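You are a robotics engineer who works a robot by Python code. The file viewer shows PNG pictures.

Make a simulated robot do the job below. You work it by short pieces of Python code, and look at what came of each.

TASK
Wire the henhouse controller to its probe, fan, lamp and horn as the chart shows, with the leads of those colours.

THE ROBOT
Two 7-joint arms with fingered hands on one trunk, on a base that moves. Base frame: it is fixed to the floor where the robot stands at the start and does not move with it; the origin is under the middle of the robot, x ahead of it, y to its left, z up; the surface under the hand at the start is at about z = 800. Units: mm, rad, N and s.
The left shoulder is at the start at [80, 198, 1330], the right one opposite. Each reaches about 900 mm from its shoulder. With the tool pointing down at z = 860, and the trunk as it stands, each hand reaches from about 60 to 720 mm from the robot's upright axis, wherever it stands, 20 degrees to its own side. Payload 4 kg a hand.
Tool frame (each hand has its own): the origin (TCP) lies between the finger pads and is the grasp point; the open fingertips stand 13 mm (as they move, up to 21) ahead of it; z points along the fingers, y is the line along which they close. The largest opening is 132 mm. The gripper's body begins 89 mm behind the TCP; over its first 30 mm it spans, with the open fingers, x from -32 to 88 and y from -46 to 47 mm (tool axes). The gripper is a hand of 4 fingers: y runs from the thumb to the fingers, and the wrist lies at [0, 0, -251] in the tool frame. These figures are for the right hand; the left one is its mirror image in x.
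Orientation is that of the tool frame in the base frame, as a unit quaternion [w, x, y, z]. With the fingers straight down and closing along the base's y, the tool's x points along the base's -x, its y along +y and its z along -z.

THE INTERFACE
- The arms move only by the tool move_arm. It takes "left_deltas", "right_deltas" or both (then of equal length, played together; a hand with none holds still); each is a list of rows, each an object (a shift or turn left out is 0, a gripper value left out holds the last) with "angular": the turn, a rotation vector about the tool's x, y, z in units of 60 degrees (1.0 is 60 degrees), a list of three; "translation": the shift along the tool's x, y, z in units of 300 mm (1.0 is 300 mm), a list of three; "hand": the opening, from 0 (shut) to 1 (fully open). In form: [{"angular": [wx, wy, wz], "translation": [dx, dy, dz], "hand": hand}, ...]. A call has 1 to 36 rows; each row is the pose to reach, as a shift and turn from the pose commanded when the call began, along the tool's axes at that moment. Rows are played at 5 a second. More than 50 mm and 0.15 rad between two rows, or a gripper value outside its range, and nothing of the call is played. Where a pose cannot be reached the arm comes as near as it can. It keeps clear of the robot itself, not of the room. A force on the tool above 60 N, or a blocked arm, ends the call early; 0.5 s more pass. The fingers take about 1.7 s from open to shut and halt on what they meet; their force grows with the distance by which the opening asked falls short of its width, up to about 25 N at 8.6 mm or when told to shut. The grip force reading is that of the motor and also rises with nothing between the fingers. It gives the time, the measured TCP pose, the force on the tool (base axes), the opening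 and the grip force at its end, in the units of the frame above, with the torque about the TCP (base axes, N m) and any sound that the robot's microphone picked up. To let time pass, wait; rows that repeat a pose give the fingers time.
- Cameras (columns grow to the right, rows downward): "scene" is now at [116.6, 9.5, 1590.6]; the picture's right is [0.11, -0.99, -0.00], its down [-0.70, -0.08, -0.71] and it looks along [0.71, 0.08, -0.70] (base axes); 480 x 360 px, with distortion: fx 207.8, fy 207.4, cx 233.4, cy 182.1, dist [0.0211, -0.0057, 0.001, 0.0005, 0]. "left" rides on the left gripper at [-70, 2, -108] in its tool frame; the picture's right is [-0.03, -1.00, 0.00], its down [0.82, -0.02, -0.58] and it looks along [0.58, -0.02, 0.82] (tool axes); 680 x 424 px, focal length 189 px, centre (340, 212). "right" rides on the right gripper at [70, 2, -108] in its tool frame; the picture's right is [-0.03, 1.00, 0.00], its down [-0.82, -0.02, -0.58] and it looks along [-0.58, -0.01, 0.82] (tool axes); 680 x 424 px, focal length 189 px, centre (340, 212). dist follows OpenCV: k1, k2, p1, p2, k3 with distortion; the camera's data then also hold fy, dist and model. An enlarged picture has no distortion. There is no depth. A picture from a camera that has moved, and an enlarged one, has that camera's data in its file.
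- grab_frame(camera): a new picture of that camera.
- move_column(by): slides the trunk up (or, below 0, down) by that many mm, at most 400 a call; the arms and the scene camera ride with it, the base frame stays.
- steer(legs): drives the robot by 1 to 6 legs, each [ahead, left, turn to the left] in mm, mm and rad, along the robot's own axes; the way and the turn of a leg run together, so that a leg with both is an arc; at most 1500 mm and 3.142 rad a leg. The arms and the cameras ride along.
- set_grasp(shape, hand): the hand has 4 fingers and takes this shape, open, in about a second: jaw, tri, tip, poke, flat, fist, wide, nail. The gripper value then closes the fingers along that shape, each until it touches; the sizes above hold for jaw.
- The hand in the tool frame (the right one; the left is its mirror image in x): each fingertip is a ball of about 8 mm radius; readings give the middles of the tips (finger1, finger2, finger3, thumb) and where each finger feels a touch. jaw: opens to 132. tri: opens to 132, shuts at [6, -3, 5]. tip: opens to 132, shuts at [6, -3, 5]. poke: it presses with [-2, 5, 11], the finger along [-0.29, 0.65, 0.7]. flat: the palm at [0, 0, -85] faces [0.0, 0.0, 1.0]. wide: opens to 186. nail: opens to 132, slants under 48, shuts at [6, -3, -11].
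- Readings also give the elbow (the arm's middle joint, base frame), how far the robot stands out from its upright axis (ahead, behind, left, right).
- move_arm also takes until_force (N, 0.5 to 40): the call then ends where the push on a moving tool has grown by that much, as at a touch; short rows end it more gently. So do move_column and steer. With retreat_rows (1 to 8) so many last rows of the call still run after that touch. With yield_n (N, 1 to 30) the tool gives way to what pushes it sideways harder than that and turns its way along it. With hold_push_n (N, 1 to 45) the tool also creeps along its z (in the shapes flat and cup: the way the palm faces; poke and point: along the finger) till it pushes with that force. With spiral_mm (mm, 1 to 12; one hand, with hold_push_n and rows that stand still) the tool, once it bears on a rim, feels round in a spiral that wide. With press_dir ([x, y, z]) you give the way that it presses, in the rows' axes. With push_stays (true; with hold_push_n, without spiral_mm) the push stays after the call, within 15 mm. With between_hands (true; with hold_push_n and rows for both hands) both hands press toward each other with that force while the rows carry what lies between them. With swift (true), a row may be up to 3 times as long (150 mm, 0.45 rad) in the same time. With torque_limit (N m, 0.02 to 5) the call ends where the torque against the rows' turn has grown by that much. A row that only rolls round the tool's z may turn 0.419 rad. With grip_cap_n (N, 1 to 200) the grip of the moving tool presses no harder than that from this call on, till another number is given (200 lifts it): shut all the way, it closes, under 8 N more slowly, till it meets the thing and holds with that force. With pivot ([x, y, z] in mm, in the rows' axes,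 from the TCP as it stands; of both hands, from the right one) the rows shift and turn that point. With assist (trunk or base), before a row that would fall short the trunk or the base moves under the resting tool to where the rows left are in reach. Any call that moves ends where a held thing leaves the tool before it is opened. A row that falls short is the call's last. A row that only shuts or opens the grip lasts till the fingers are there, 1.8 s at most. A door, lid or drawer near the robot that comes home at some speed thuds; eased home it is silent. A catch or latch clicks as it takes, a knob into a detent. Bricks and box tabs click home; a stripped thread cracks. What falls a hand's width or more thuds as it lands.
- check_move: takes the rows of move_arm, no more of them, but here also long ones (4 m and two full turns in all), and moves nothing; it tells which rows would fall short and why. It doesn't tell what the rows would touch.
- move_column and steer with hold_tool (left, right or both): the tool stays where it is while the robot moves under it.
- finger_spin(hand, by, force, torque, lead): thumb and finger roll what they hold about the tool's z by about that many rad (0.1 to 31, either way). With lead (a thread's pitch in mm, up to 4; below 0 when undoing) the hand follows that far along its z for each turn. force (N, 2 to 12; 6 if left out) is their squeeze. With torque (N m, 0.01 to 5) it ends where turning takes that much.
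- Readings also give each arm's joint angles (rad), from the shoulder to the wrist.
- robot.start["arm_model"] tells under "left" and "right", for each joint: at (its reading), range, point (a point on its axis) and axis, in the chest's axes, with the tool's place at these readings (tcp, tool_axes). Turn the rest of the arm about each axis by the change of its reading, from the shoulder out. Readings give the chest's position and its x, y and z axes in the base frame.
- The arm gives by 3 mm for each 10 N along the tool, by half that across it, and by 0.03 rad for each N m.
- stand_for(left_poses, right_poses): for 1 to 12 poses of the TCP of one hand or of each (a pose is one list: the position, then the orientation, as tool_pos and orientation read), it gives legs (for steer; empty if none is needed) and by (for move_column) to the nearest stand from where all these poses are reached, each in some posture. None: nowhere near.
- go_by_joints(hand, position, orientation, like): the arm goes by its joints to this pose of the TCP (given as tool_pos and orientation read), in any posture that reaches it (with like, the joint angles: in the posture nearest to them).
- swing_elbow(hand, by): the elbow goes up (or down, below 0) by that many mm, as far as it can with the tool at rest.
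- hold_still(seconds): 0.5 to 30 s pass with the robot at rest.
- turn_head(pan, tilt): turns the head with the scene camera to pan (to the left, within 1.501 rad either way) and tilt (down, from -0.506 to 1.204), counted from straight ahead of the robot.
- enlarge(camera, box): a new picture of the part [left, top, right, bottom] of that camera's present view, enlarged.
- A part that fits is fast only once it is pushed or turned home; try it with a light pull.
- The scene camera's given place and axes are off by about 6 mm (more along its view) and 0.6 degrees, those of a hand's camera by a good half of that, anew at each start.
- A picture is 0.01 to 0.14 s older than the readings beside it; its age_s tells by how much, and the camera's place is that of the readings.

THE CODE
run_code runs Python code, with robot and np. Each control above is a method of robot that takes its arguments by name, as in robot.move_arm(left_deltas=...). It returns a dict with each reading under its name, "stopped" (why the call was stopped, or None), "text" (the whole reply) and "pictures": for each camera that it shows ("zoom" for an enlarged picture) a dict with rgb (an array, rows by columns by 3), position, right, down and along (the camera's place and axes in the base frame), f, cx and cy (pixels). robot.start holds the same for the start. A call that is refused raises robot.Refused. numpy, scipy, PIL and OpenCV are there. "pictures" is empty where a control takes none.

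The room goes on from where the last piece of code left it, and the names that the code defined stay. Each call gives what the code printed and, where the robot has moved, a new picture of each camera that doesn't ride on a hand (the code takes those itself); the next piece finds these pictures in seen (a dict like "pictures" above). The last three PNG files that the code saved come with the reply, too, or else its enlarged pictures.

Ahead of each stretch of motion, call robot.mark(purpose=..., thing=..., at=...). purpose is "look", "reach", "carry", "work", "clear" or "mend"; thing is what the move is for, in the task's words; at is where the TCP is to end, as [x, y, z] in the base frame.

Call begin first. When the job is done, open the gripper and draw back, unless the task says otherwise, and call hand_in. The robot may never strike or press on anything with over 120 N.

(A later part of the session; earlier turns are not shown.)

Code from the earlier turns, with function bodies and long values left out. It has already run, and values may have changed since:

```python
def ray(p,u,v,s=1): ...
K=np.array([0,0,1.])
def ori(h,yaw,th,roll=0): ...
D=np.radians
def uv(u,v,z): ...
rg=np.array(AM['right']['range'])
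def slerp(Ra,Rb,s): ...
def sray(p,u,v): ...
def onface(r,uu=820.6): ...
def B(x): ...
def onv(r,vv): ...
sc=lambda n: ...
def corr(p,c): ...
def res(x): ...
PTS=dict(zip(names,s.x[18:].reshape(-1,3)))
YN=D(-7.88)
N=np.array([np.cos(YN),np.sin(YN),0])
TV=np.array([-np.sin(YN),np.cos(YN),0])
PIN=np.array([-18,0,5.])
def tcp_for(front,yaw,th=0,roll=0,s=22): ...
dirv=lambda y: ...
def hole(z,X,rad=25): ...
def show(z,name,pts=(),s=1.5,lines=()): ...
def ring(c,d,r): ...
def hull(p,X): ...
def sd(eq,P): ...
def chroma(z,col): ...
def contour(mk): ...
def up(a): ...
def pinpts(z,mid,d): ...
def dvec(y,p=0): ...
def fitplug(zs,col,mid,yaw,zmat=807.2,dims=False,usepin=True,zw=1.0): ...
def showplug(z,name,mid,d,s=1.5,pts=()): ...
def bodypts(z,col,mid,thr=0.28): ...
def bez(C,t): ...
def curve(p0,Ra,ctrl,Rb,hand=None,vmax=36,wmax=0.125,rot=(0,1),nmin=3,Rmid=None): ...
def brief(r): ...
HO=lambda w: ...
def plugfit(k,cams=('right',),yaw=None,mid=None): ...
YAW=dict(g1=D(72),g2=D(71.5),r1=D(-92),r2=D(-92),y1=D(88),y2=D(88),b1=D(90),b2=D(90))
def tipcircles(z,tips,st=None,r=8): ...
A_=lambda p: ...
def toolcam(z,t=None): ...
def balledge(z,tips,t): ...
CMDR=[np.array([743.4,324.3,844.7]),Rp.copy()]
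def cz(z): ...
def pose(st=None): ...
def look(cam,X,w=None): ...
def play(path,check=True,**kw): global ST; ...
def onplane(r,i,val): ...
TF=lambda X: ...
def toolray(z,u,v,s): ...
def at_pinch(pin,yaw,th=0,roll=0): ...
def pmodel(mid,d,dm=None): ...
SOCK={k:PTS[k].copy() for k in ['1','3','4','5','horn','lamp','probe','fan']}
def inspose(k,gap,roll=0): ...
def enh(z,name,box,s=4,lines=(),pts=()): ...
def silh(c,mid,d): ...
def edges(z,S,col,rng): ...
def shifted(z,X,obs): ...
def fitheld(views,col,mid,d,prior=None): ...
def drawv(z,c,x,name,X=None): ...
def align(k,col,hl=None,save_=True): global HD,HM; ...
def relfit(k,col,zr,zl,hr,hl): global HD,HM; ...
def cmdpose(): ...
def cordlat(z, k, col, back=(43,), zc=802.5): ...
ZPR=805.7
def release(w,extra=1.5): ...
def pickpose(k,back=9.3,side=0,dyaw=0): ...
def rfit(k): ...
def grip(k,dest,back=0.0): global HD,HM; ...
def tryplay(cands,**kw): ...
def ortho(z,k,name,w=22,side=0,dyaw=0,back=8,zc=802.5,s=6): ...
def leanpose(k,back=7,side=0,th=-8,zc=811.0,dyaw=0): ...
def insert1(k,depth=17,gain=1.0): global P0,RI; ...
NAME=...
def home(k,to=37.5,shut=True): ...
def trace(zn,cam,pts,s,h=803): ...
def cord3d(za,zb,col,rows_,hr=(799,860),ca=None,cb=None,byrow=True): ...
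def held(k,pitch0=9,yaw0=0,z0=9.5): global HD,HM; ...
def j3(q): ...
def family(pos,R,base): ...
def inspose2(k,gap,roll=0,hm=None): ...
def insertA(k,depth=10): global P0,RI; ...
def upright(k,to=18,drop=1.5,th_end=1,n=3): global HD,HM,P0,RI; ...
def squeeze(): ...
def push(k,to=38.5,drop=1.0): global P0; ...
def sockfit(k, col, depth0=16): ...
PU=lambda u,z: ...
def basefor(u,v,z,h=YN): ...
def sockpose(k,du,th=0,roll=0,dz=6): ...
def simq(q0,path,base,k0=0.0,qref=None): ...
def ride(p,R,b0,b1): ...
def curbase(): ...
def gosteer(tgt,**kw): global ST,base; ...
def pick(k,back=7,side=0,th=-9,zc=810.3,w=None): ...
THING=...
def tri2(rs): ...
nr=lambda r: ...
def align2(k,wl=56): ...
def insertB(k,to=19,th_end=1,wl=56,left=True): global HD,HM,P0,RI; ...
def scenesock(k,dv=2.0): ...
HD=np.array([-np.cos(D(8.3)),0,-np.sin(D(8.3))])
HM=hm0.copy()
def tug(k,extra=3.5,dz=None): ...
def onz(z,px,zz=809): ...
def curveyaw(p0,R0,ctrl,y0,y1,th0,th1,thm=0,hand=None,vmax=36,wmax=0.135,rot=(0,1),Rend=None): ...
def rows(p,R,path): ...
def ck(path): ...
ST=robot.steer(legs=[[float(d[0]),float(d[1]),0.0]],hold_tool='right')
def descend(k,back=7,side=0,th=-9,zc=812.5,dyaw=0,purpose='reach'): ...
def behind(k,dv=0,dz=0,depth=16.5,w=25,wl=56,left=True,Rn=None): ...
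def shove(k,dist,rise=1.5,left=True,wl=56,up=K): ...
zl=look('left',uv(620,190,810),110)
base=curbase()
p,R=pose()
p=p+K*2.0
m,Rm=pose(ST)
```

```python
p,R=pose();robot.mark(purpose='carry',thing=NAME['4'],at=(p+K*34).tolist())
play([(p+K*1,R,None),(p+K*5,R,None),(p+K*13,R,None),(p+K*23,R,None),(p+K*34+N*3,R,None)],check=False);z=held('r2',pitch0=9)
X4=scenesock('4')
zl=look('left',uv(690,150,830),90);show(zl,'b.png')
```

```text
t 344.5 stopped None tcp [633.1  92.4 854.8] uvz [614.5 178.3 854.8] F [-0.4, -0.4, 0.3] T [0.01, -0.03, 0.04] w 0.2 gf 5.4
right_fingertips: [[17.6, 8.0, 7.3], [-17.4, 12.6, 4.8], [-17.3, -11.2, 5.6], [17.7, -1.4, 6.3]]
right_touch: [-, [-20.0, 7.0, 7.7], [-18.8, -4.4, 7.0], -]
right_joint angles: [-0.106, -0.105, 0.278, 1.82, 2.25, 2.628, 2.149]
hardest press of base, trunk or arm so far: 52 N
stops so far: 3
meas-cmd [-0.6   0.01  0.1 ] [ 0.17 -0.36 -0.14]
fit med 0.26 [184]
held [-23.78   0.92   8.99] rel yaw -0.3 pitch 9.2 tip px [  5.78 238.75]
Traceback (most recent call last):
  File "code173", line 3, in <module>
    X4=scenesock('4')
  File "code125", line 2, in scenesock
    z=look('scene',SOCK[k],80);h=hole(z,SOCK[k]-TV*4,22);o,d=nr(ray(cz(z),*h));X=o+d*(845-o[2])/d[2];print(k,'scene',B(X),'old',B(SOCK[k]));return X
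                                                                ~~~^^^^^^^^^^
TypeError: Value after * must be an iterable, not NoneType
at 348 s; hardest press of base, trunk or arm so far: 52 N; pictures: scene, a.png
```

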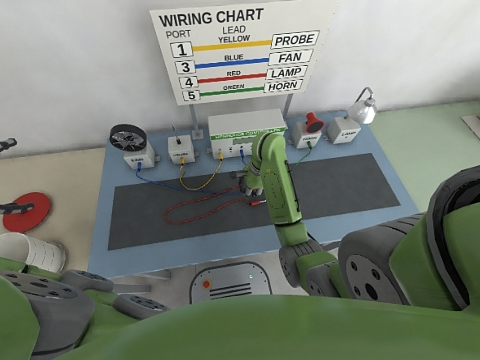

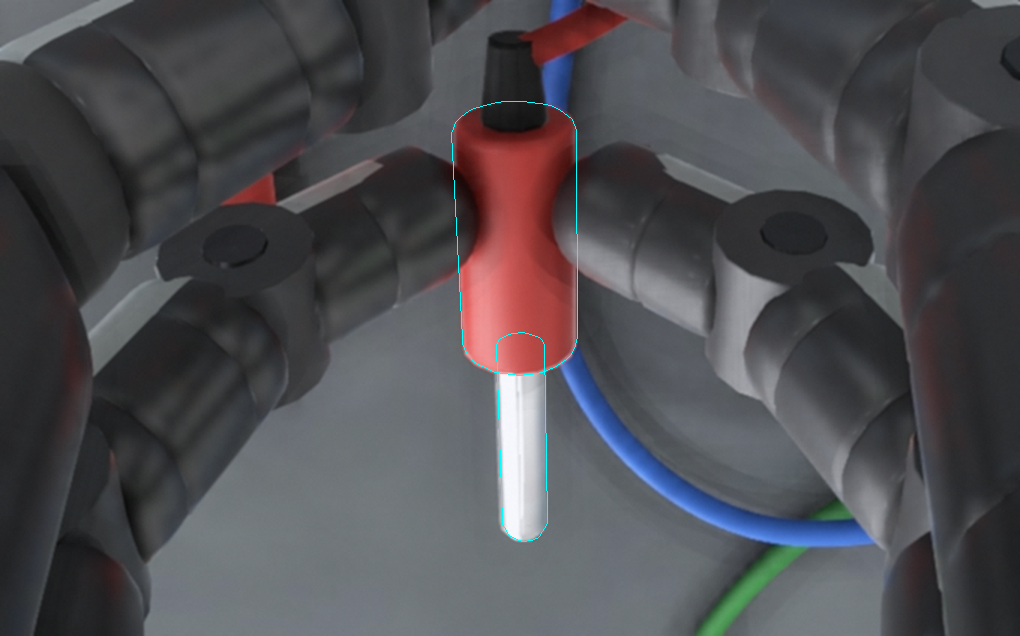

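```python
SOCK['4']=uv(803.3,123.3,843.7);p,R=pose();pT,RT=inspose2('4',12)
path=curve(p,R,[p+K*14+uv(30,-10,0),pT-N*40+K*12+TV*8,pT-N*12+K*2,pT],RT,vmax=24,wmax=.125,rot=(0,.85),Rmid=ori('right',YN-D(42),D(-4)))
Q=simq(ST['right_joint angles'],path,base);print(len(path),np.minimum(Q-rg[:,0],rg[:,1]-Q).min(),[B(a_+Rr@(HM+HD*44.8)).tolist() for a_,Rr,_ in path[::2]])
robot.mark(purpose='carry',thing=NAME['4'],at=pT.tolist())
play(path)
if not ST['stopped']: z=held('r2');zr,zl,hr,hl=align2('4',56)
```

```text
14 0.14639214452524563 [[633.9, 109.6, 844.3], [662.5, 103.7, 850.7], [693.8, 100.4, 855.4], [723.7, 101.8, 858.0], [748.5, 107.7, 854.6], [767.2, 116.0, 850.4], [780.6, 123.9, 846.2]]
t 352.6 stopped None tcp [734.   20.9 858. ] uvz [724.2 121.3 858. ] F [-1.0, -0.3, 0.8] T [-0.02, -0.02, 0.01] w 0.2 gf 6.2
right_fingertips: [[17.6, 8.0, 7.3], [-17.4, 12.6, 4.8], [-17.3, -11.2, 5.6], [17.7, -1.4, 6.3]]
right_touch: [-, [-19.5, 7.8, 7.3], [-19.0, -5.4, 7.5], -]
right_joint angles: [-0.049, 0.232, 0.515, 1.038, 2.129, 2.541, 0.602]
hardest press of base, trunk or arm so far: 52 N
stops so far: 3
meas-cmd [-0.39 -0.9   1.63] [0.17 0.34 0.1 ]
fit med 0.43 [184]
held [-24.15   0.88   9.61] rel yaw -1.0 pitch 8.9 tip px [  2.56 236.83]
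holes x1.5 [522.69 460.93] [611.6  235.66]
at 358 s; hardest press of base, trunk or arm so far: 52 N; pictures: scene, a.png, b.png
```

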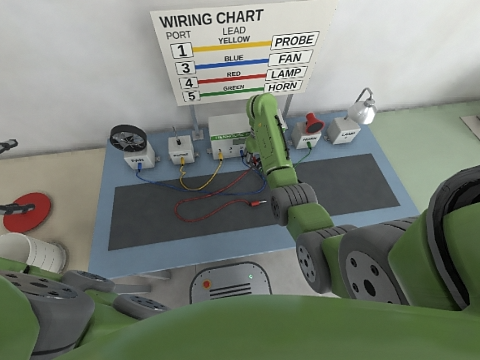

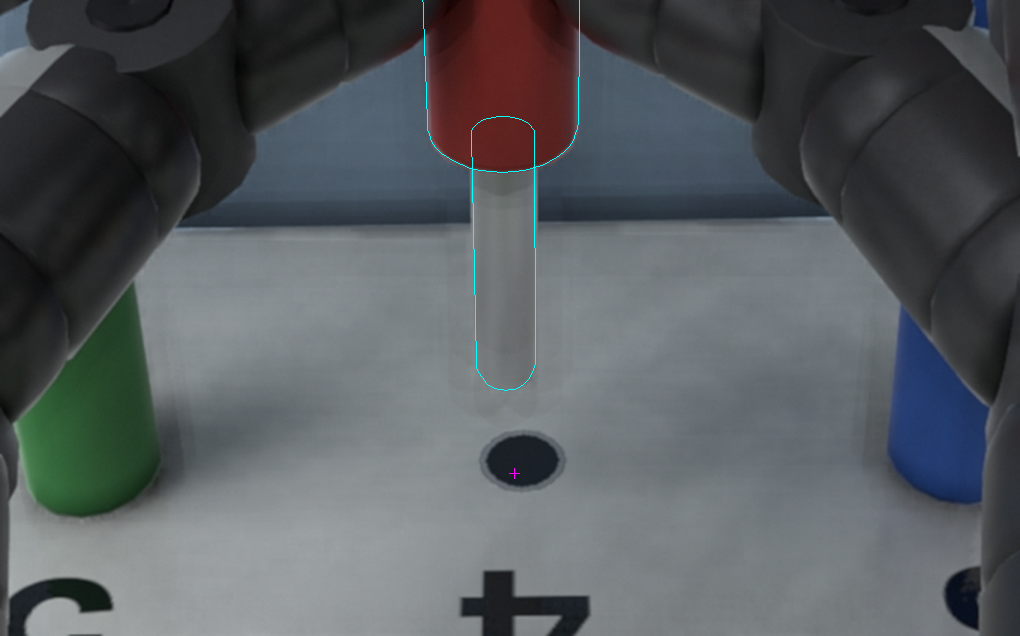

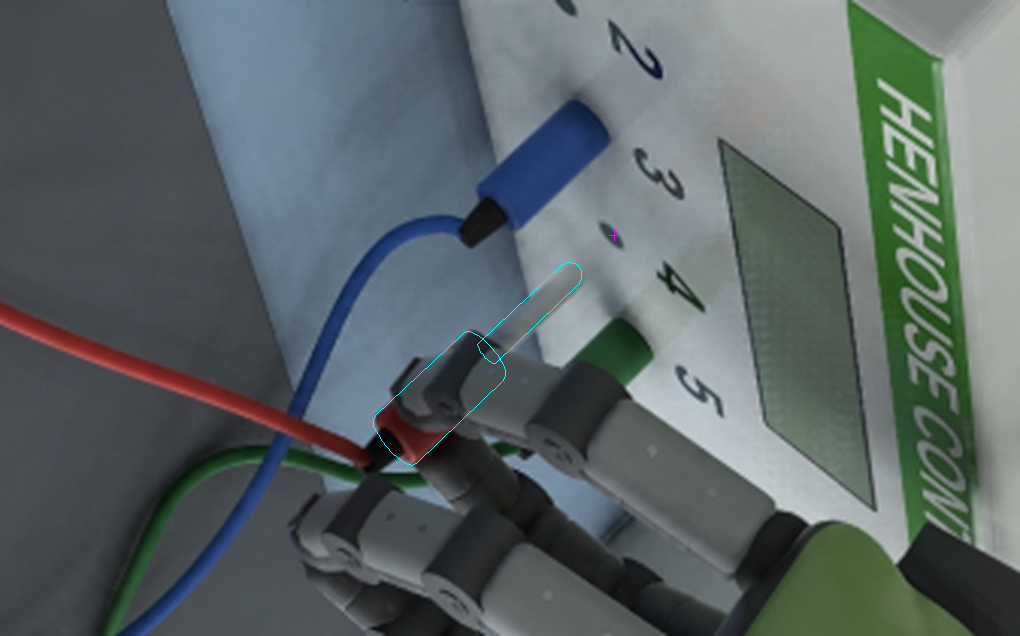

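```python
hm0,hd0=HM.copy(),HD.copy()
x=relfit('4','r',zr,zl,hr,hl);print(hm0,hd0,HM,HD)
```

```text
fit med 0.5 [205, 79]
socket [803.3 124.1 841.9] tip-socket [-10.7  -1.5   0.1] yaw err -0.9 pitch 0.4 mid tool [-25.38   0.91  10.8 ]
[-24.15   0.88   9.61] [-0.99 -0.02 -0.16] [-25.38   0.91  10.8 ] [-0.99 -0.02 -0.17]
at 358 s; hardest press of base, trunk or arm so far: 52 N; pictures: a.png, b.png
```

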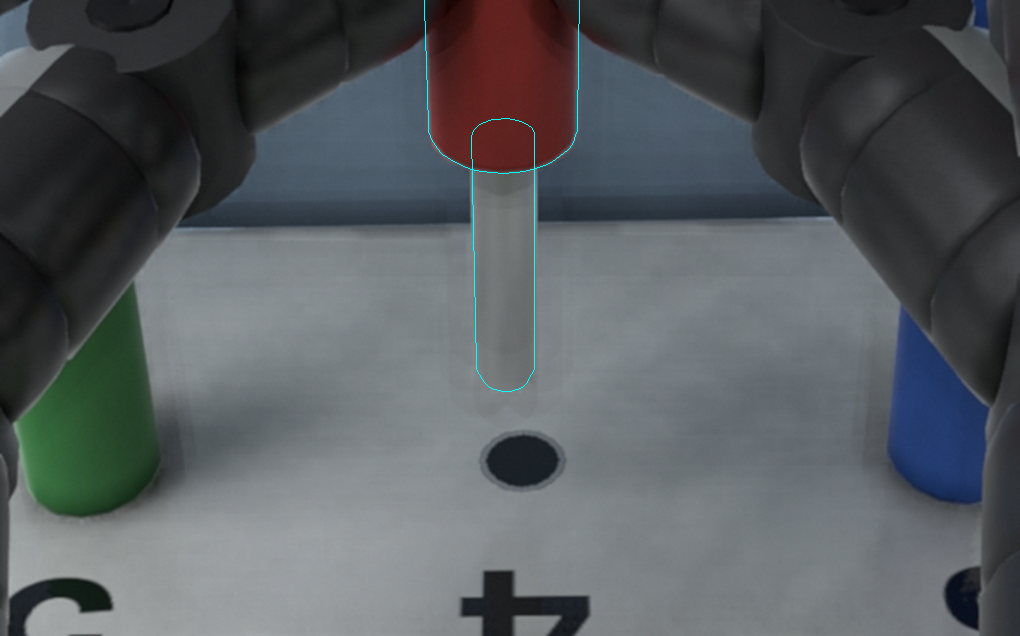

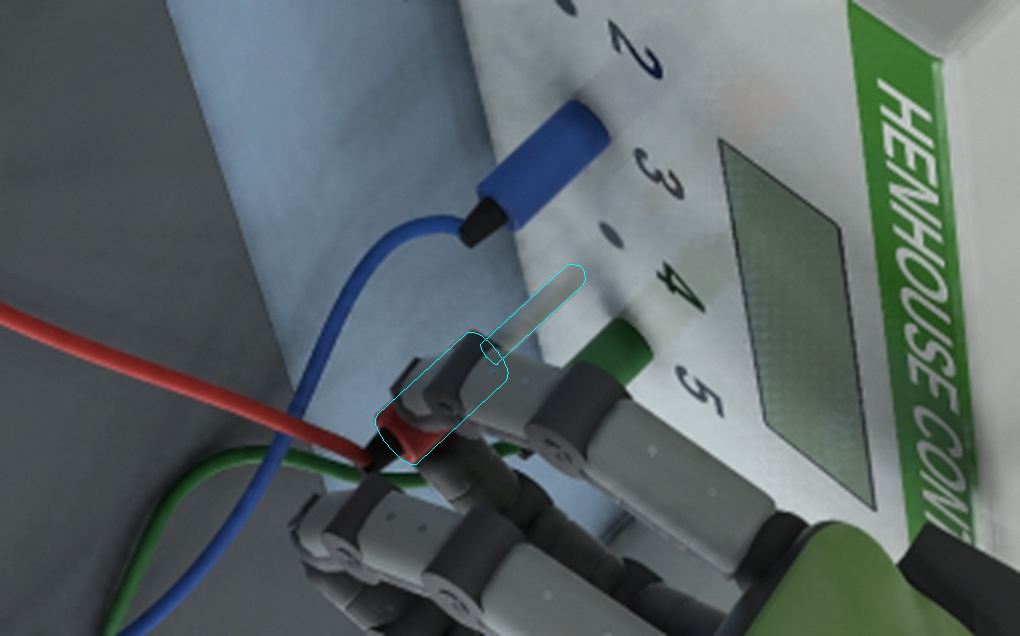

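```python
p,R=pose();SOCK['4']=SOCK['4']+R@(hm0-HM);HM=hm0.copy();print(B(SOCK['4']))
insertB('4',to=19.5)
```

```text
[802.3 124.1 843.3]
t 360.5 stopped None tcp [764.1  18.4 855. ] uvz [754.4 123.  855. ] F [-4.1, -0.2, 3.4] T [0.0, -0.07, -0.04] w 0.2 gf 4.9
right_fingertips: [[18.1, 9.2, 7.2], [-17.8, 8.7, 3.6], [-18.9, -7.6, 3.8], [17.7, -1.4, 6.3]]
right_touch: [-, [-16.0, 6.2, 11.4], [-21.7, -5.5, 9.8], -]
right_joint angles: [-0.051, 0.218, 0.424, 1.192, 2.304, 2.297, 0.764]
hardest press of base, trunk or arm so far: 52 N
stops so far: 3
meas-cmd [0.77 0.14 1.49] [-0.04  0.2  -0.23]
at 364 s; hardest press of base, trunk or arm so far: 52 N; pictures: scene, a.png, b.png
```

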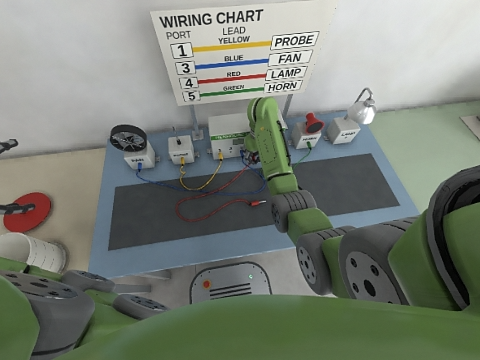

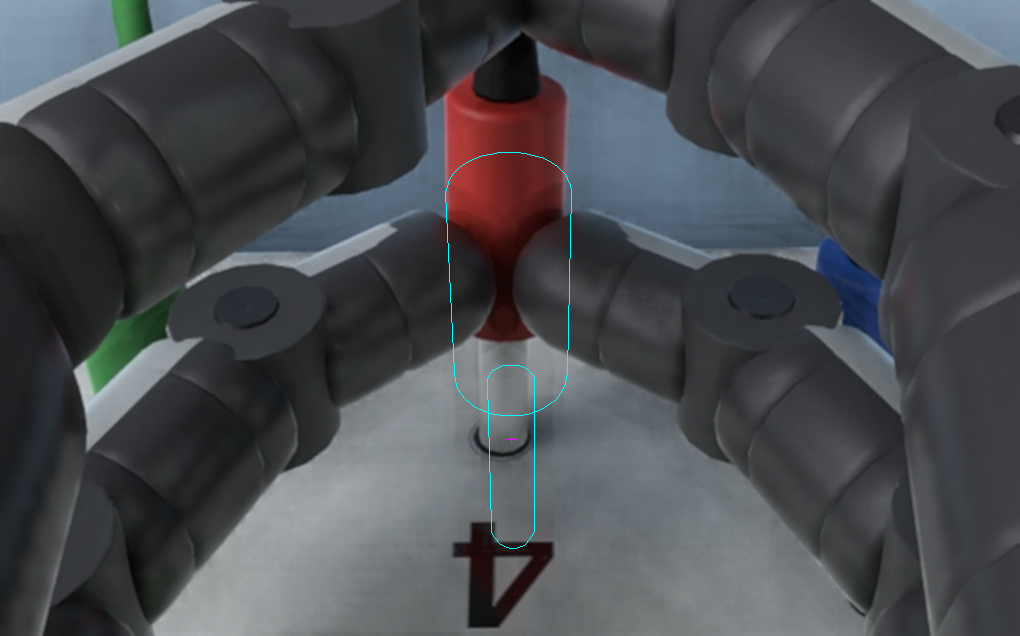

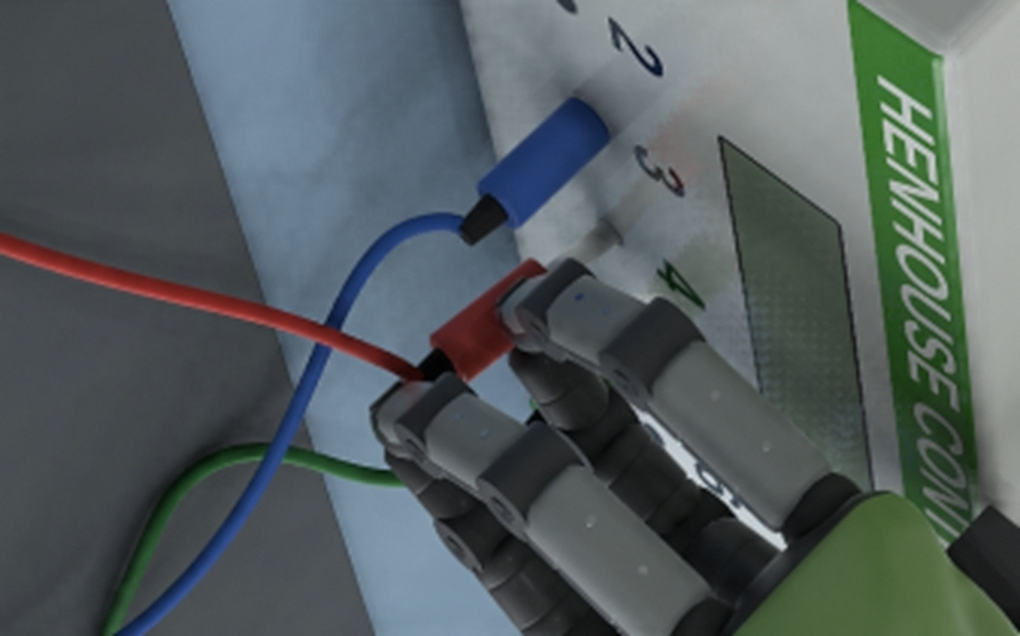

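```python
behind('4',depth=10.5,dz=-6.3,dv=-.7,w=23,Rn=ori('right',YN,D(1)))
zr=look('right',SOCK['4']-N*35,150);zl=look('left',SOCK['4']-N*30,56)
```

```text
t 368.7 stopped None tcp [736.4  22.2 842.5] uvz [726.4 122.9 842.5] F [-1.2, -0.6, 0.5] T [-0.01, -0.01, -0.01] w 24.5 gf 0.0
right_fingertips: [[17.8, 20.0, 5.3], [-17.8, 19.6, 4.7], [-18.0, -19.2, 4.5], [17.6, -19.9, 4.8]]
right_joint angles: [-0.054, 0.11, 0.447, 1.286, 2.295, 2.307, 0.78]
hardest press of base, trunk or arm so far: 52 N
stops so far: 3
meas-cmd [ 0.15 -0.44  0.16] [0.06 0.19 0.03]
at 369 s; hardest press of base, trunk or arm so far: 52 N; pictures: scene, a.png, b.png
```

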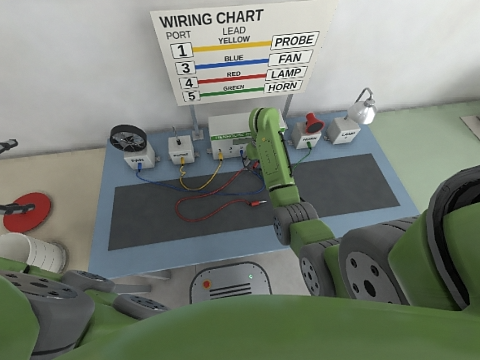

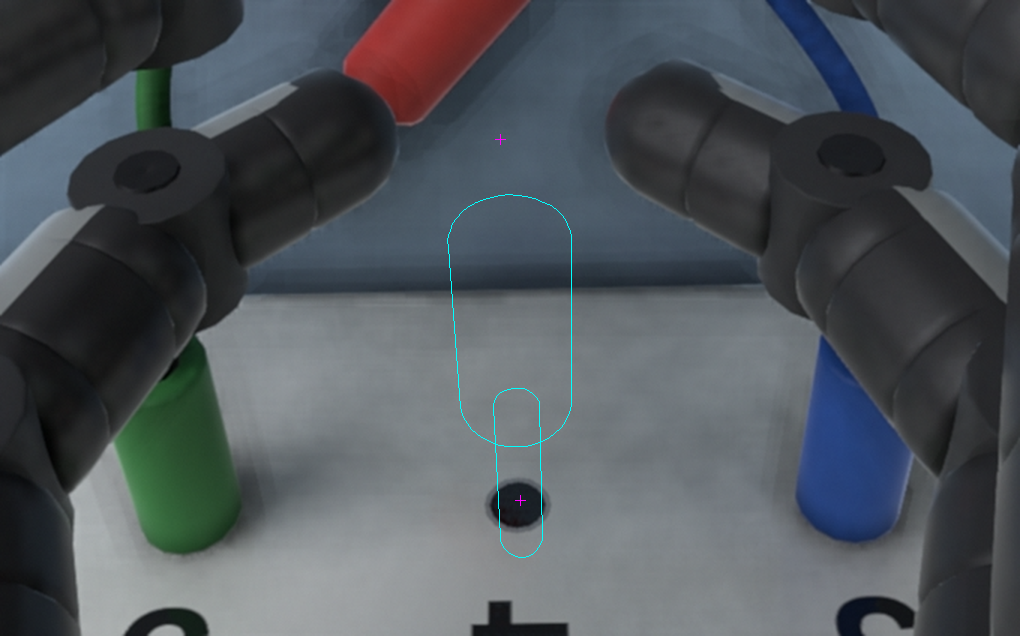

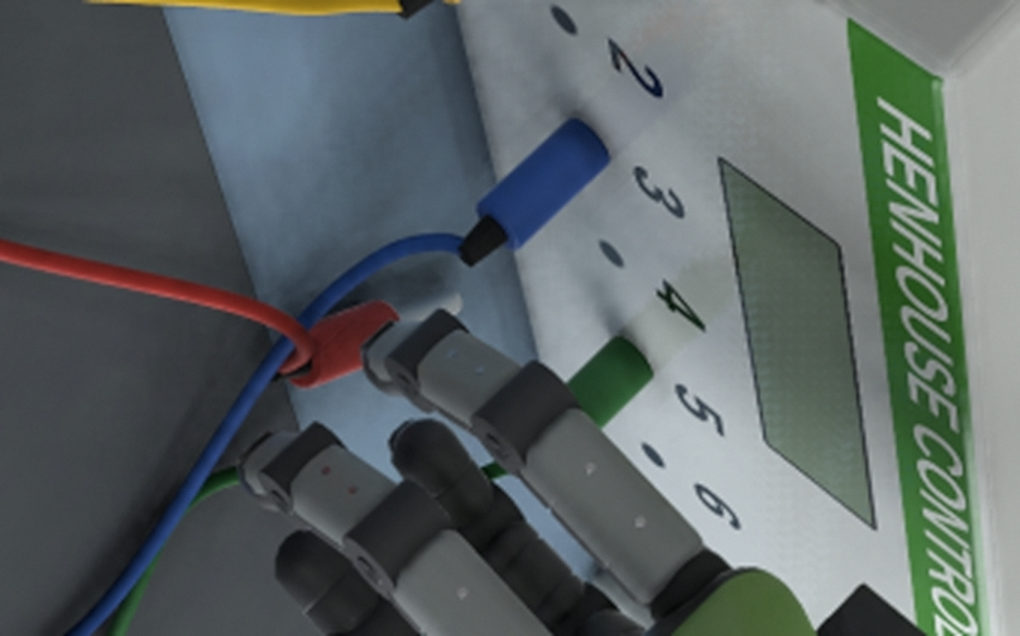

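```python
zr=look('right',uv(738,120,810),190);show(zr,'a.png');zl=look('left',uv(738,120,815),50);show(zl,'b.png')
zs=look('scene',uv(700,150,815),100);show(zs,'c.png',s=2)
```

```text
at 369 s; hardest press of base, trunk or arm so far: 52 N; pictures: a.png, b.png, c.png
```

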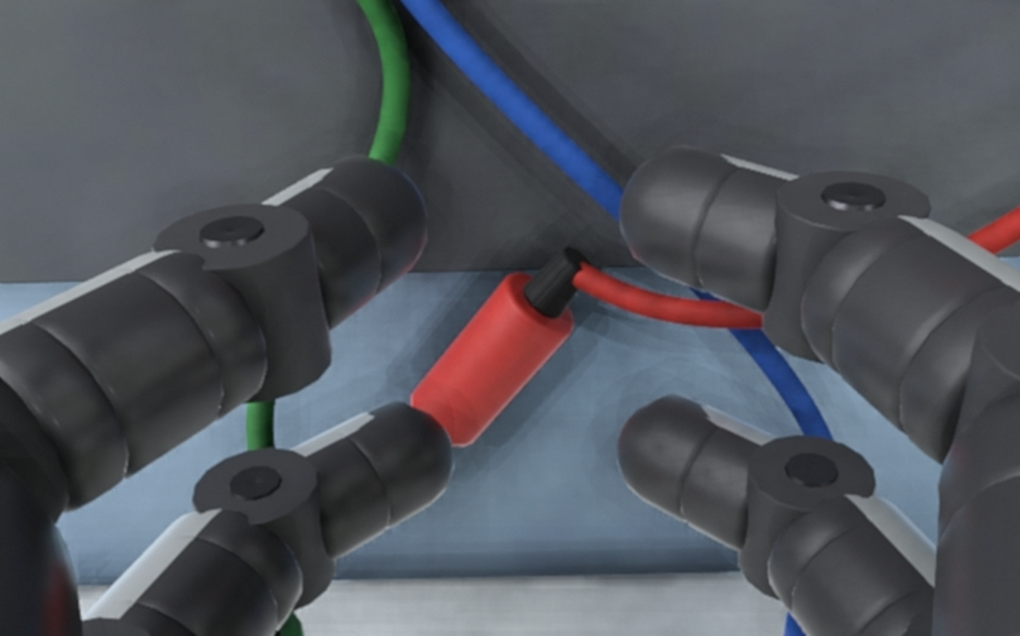

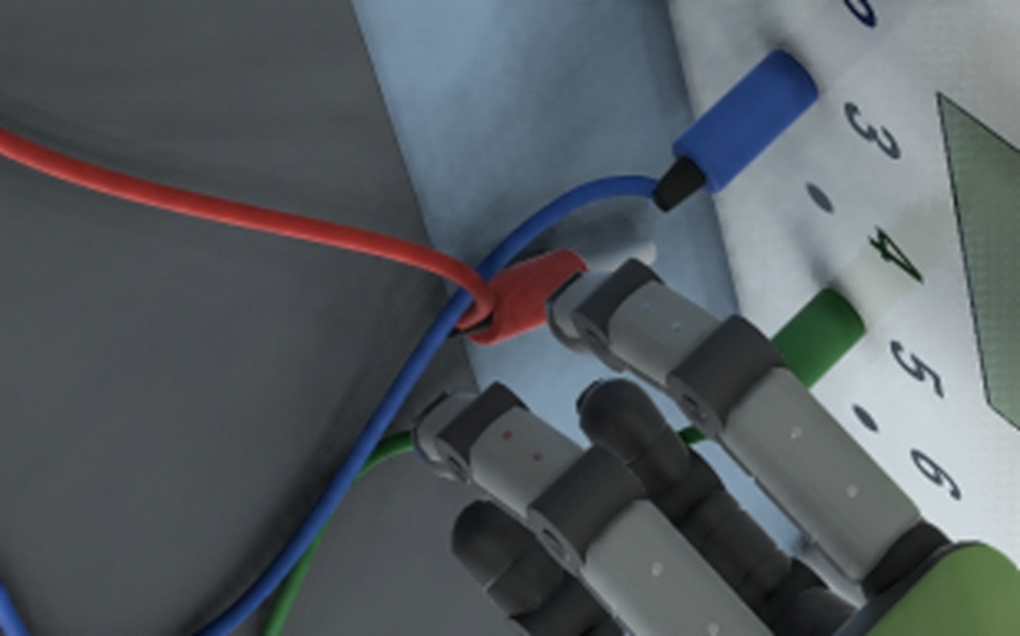

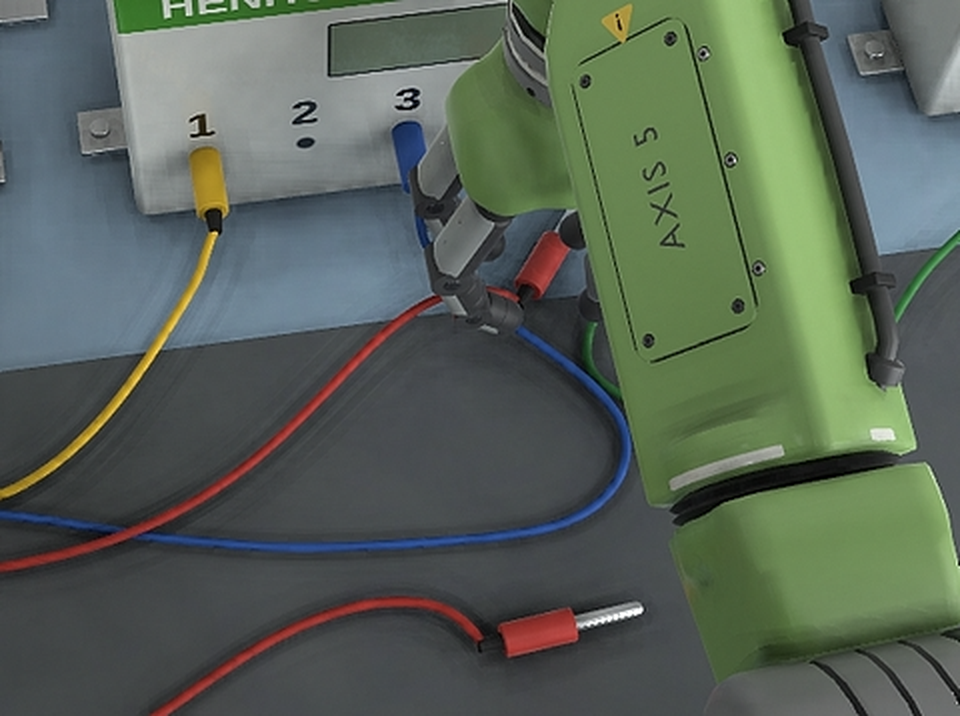

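```python
ZB=ZPR-2.4
a=onz(zr,np.array([541,301])/1.5,ZB);b=onz(zr,np.array([440,418])/1.5,ZB);print(B(a),B(b),np.linalg.norm(b-a));d=(b-a)/np.linalg.norm(b-a)
x=fitplug([zr],'r',a+15*d,np.arctan2(d[1],d[0]),zmat=ZB,zw=5);print(B(x[:3]),np.degrees(x[3]-YN));showplug(zr,'a.png',x[:3],dvec(x[3]))
PTS['r2mid']=x[:3];YAW['r2']=x[3]
print('mat edge',B(onz(zr,np.array([450,271])/1.5,ZPR-6.5)))
# cords in 3D from the two hand cameras
def curve3(zA,pA,zB,pB):
    RB=[nr(ray(cz(zB),*q)) for q in np.array([np.array(pB[i])*(1-t)+np.array(pB[i+1])*t for i in range(len(pB)-1) for t in np.linspace(0,1,30)])/1.5];out=[]
    for q in pA:
        rA=nr(ray(cz(zA),*(np.array(q)/1.5)));X,e=min((tri2([rA,r]) for r in RB),key=lambda t:t[1][0]);out.append((B(X).tolist(),float(e[0])))
    return out
print('blue',curve3(zr,[(415,5),(490,90),(560,160),(615,205),(700,293),(760,350),(815,425)],zl,[(215,634),(290,560),(350,470),(420,360),(480,280),(540,215),(600,187),(655,187)]))
print('red',curve3(zr,[(585,275),(640,303),(700,315),(755,316),(1000,228)],zl,[(465,325),(487,305),(470,275),(420,250),(300,225),(150,195),(0,140)]))
ortho(zr,'r2','b.png',w=20,back=8,zc=800.5)
```

```text
[738.4 124.4 803.3] [761.9 105.5 803.3] 30.155825349463353
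[750.3 115.  803.3] -38.187640227561936
mat edge [734.5 109.3 799.2]
blue [([689.9, 109.1, 808.5], 0.0), ([700.9, 118.5, 810.2], 0.0), ([710.3, 128.0, 812.3], 0.1), ([716.8, 135.8, 814.4], 0.1), ([728.9, 148.2, 818.7], 0.1), ([736.7, 157.1, 822.6], 0.0), ([747.4, 165.6, 827.4], 0.0)]
red [([728.5, 131.4, 813.2], 0.0), ([730.8, 139.5, 818.1], 0.0), ([729.8, 147.7, 823.2], 0.2), ([727.7, 154.7, 827.4], 0.2), ([716.5, 186.7, 825.6], 0.1)]
at 369 s; hardest press of base, trunk or arm so far: 52 N; pictures: a.png, b.png
```

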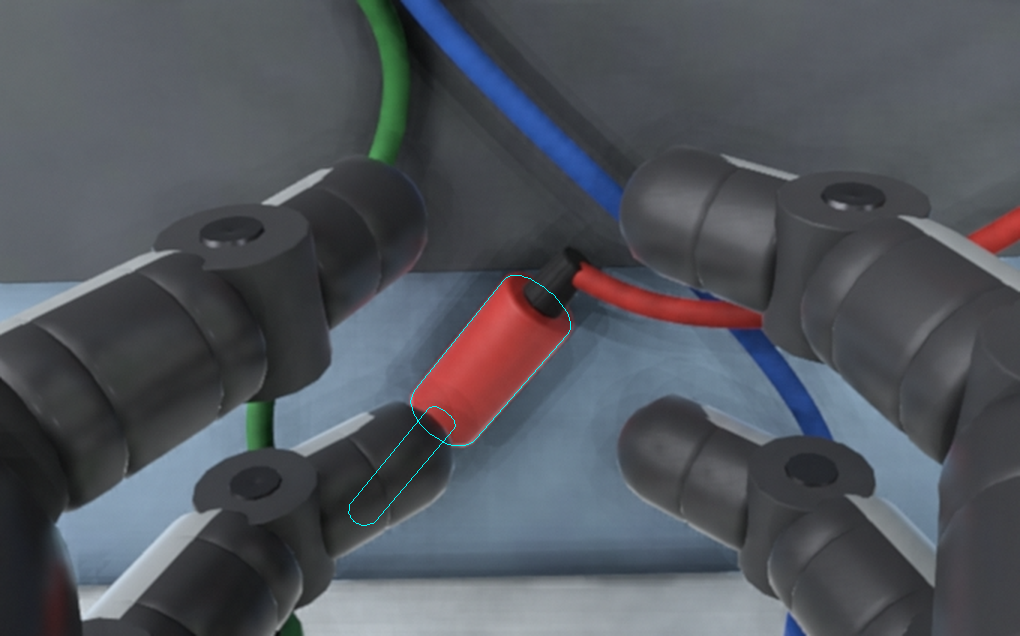

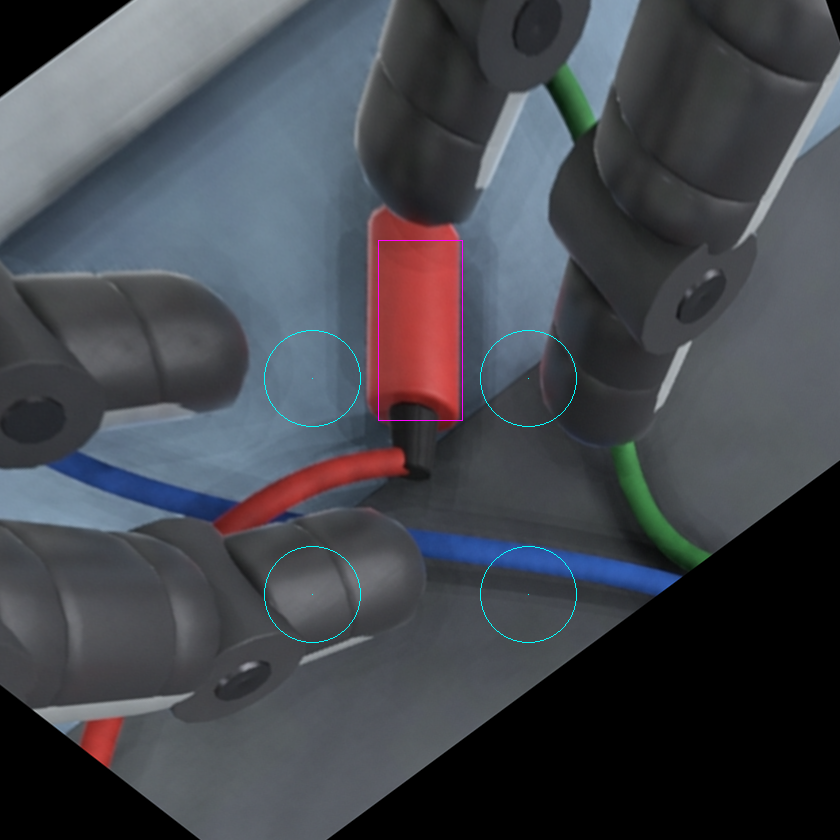

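```python
def leanpose2(k,back,side,th,zc,roll=0,dyaw=0):
    d=dvec(YAW[k]);pin=PTS[k+'mid']-back*d+side*np.cross(K,d);pin[2]=zc;return at_pinch(pin,YAW[k]+dyaw,D(th),D(roll))
pb,Rb=leanpose2('r2',4,.7,-6,810.0,roll=-1.5);print('tips',B(pb+Rb@np.array([-18,17,5])),B(pb+Rb@np.array([-18,-17,5])))
p,R=pose();pin0=p+R@PIN;pin1=pb+Rb@PIN+K*15
robot.mark(purpose='mend',thing=THING['r2'],at=pb.tolist())
path=[]
for s,h in ((.12,3),(.3,4),(.48,3),(.66,1),(.83,-1.5),(.95,-6),(1,pin1[2]-pin0[2])):
    Rr=slerp(R,Rb,s);q=pin0+(pin1-pin0)*s;q[2]=pin0[2]+h;path.append((q-Rr@PIN,Rr,HO(19)))
play(path,until_force=8)
if ST['stopped']: CMDR[1]=pose(ST)[1];CMDR[0]=cmdpose()
zr=look('right',PTS['r2mid'],170);showplug(zr,'a.png',PTS['r2mid'],dvec(YAW['r2']));zl=look('left',uv(745,130,825),50);show(zl,'b.png')
```

```text
tips [758.1 131.4 809.6] [737.1 104.7 810.4]
t 370.8 stopped None tcp [746.   25.7 831.8] uvz [735.4 127.7 831.8] F [-0.4, -0.3, -0.5] T [0.01, 0.0, 0.02] w 19.1 gf 0.0
right_fingertips: [[17.8, 18.1, 5.4], [-18.3, 18.4, 5.6], [-17.6, -17.6, 4.4], [17.3, -18.6, 5.7]]
right_joint angles: [-0.042, 0.288, 0.311, 1.164, 2.299, 2.37, 1.403]
hardest press of base, trunk or arm so far: 52 N
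stops so far: 3
meas-cmd [ 1.17 -1.39 -0.05] [0.44 0.03 0.12]
at 371 s; hardest press of base, trunk or arm so far: 52 N; pictures: scene, a.png, b.png
```

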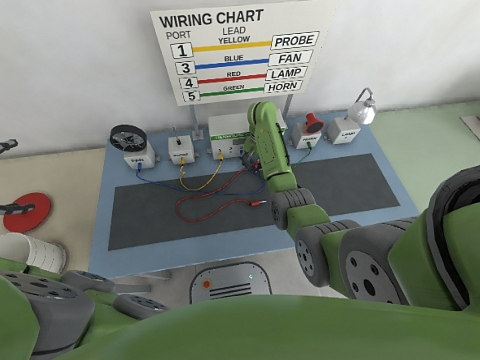

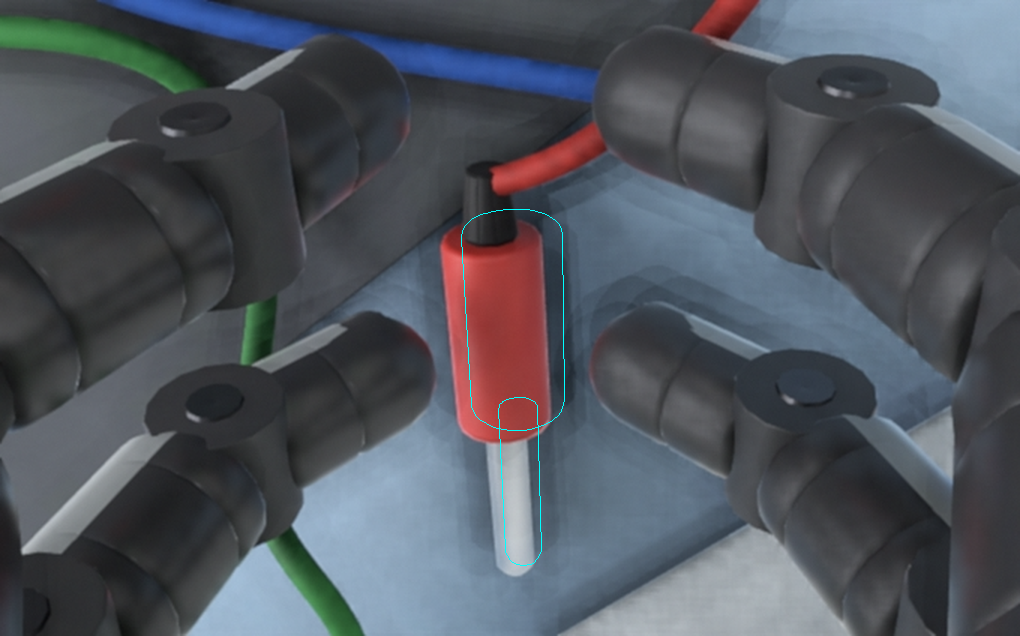

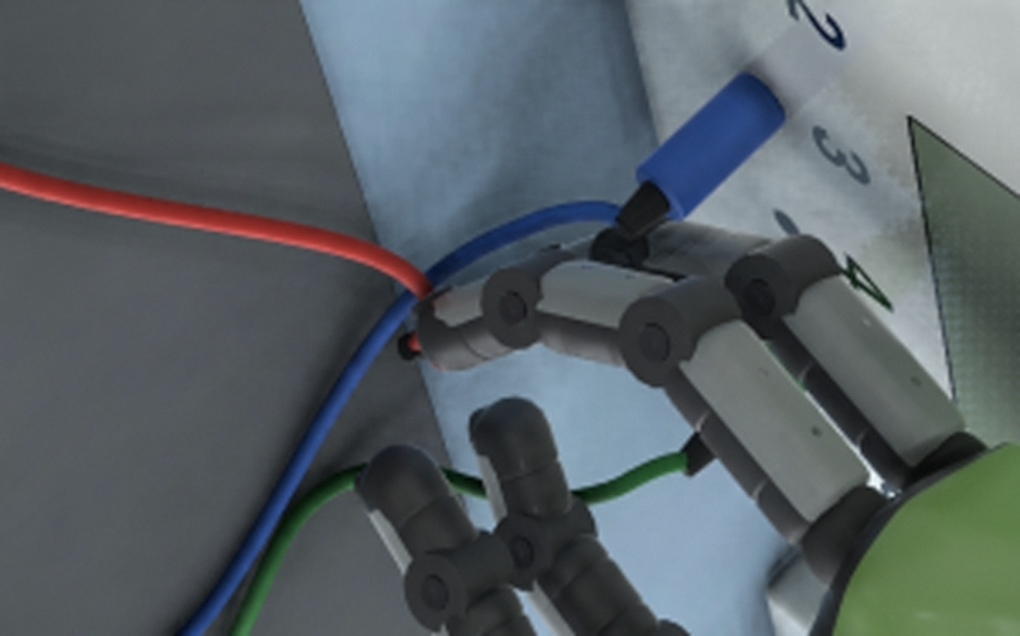

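```python
def rfitz(k,zb,m0=None):
    z=look('right',PTS[k+'mid']+dvec(YAW[k])*3,150);m=PTS[k+'mid'].copy() if m0 is None else m0.copy();m[2]=zb
    x=fitplug([z],k[0],m,YAW[k],zmat=zb,zw=5);x=fitplug([z],k[0],x[:3],x[3],zmat=zb,zw=5)
    print(k,B(x[:3]),'moved',B(x[:3]-PTS[k+'mid']),'yaw',np.degrees(x[3]-YN));PTS[k+'mid']=x[:3];YAW[k]=x[3];showplug(z,'a.png',x[:3],dvec(x[3]));return z
d=dvec(YAW['r2']);rfitz('r2',ZB,PTS['r2mid']+1.5*d-2.3*np.cross(K,d))
pb,Rb=leanpose2('r2',4,.3,-6,810.0,roll=-1.5);p,R=pose();print('tips',B(pb+Rb@np.array([-18,18,5])),B(pb+Rb@np.array([-18,-18,5])))
play(curve(p,R,[pb+K*9,pb],Rb,vmax=5,rot=(0,.6)),until_force=6,check=False)
if ST['stopped']: CMDR[0]=cmdpose()
m,Rm=pose(ST);print('pinch',B(m+Rm@PIN),B(CMDR[0]+CMDR[1]@PIN))
zr=look('right',PTS['r2mid'],170);showplug(zr,'b.png',PTS['r2mid'],dvec(YAW['r2']));zl=look('left',uv(745,130,825),50);show(zl,'c.png')
```

```text
r2 [750.6 111.6 803.3] moved [ 0.2 -3.4  0. ] yaw -36.613217827073186
tips [758.3 128.7 809.5] [736.8  99.8 810.5]
t 372.1 stopped None tcp [745.3  24.  819.9] uvz [735.  126.  819.9] F [1.0, 0.6, 5.1] T [0.06, 0.0, -0.01] w 18.9 gf 0.0
right_fingertips: [[17.8, 18.1, 5.4], [-18.3, 18.4, 5.6], [-17.6, -17.6, 4.4], [17.3, -18.6, 5.7]]
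right_joint angles: [-0.031, 0.3, 0.279, 1.148, 2.342, 2.311, 1.403]
hardest press of base, trunk or arm so far: 52 N
stops so far: 3
meas-cmd [1.43 1.03 3.05] [ 0.16  0.14 -0.22]
pinch [748.8 115.5 813. ] [747.5 114.2 810. ]
at 372 s; hardest press of base, trunk or arm so far: 52 N; pictures: scene, a.png, b.png, c.png
```

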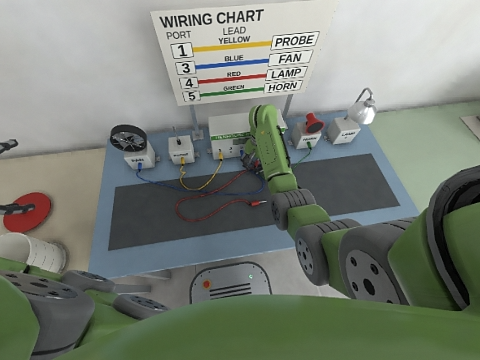

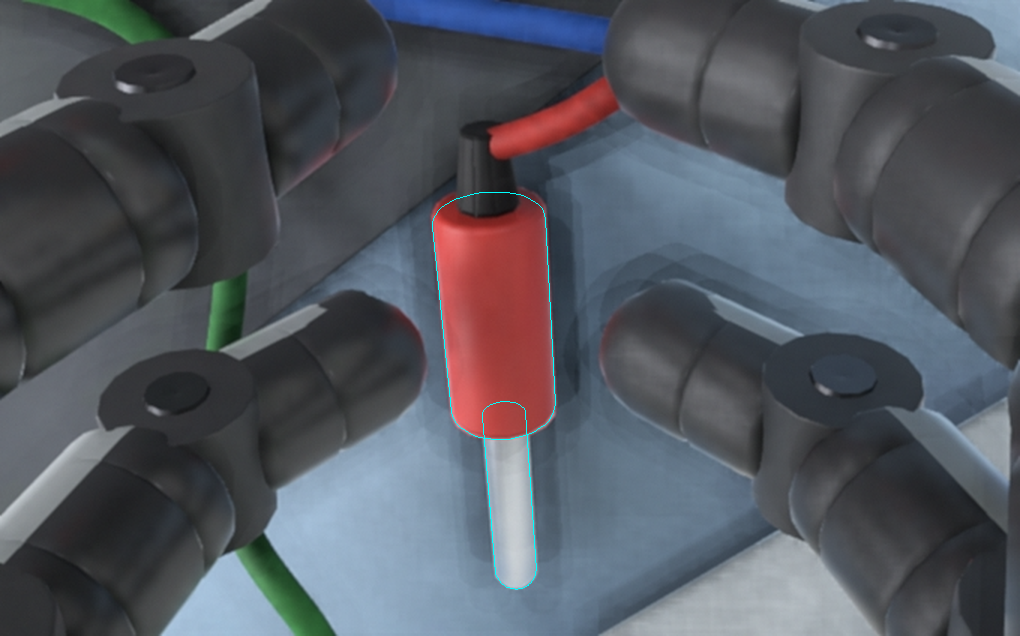

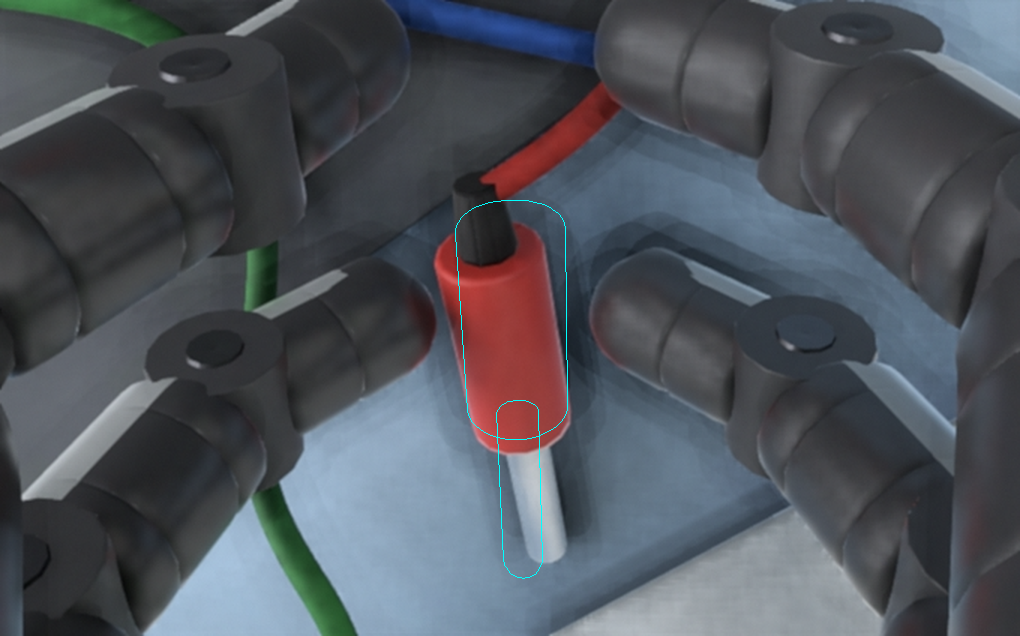

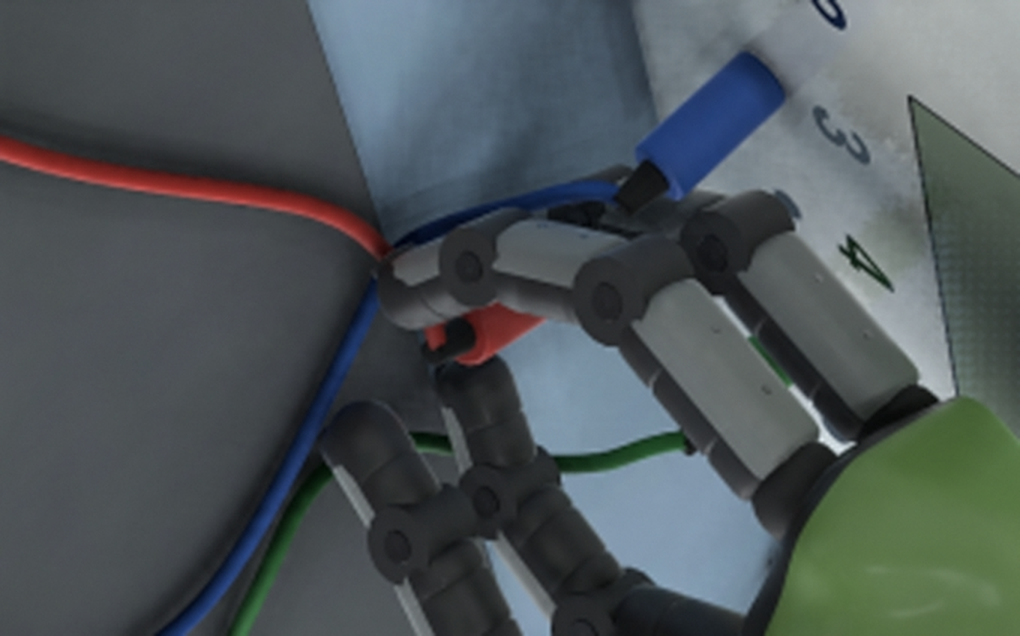

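```python
m,Rm=pose(ST);zr2=dict(zr);zr2['pose']=(m,CMDR[1])
a=onz(zr2,np.array([489,250])/1.5,ZB+4);b=onz(zr2,np.array([548,548])/1.5,ZB-4);d=(b-a)/np.linalg.norm(b-a);print(B(a),B(b),np.linalg.norm(b-a))
x=fitheld([(zr2,cz(zr2))],'r',a+15*d,d,prior=lambda x:np.repeat([(x[2]+15*np.sin(x[4])-ZB)*.3],30))
print(B(x[:3]),np.degrees(x[3]-YN),np.degrees(x[4]),'tool',CMDR[1].T@(x[:3]-m),CMDR[1].T@dvec(*x[3:]));drawv(zr2,cz(zr2),x,'a.png')
```

```text
[741.1 117.3 807.3] [791.4  87.9 799.3] 58.76483932938707
fit med 0.51 [140]
[753.5 110.  806. ] -29.651210715090922 -3.7366188676415364 tool [-25.76  -1.38  11.32] [-0.99  0.12 -0.04]
at 372 s; hardest press of base, trunk or arm so far: 52 N; pictures: a.png
```

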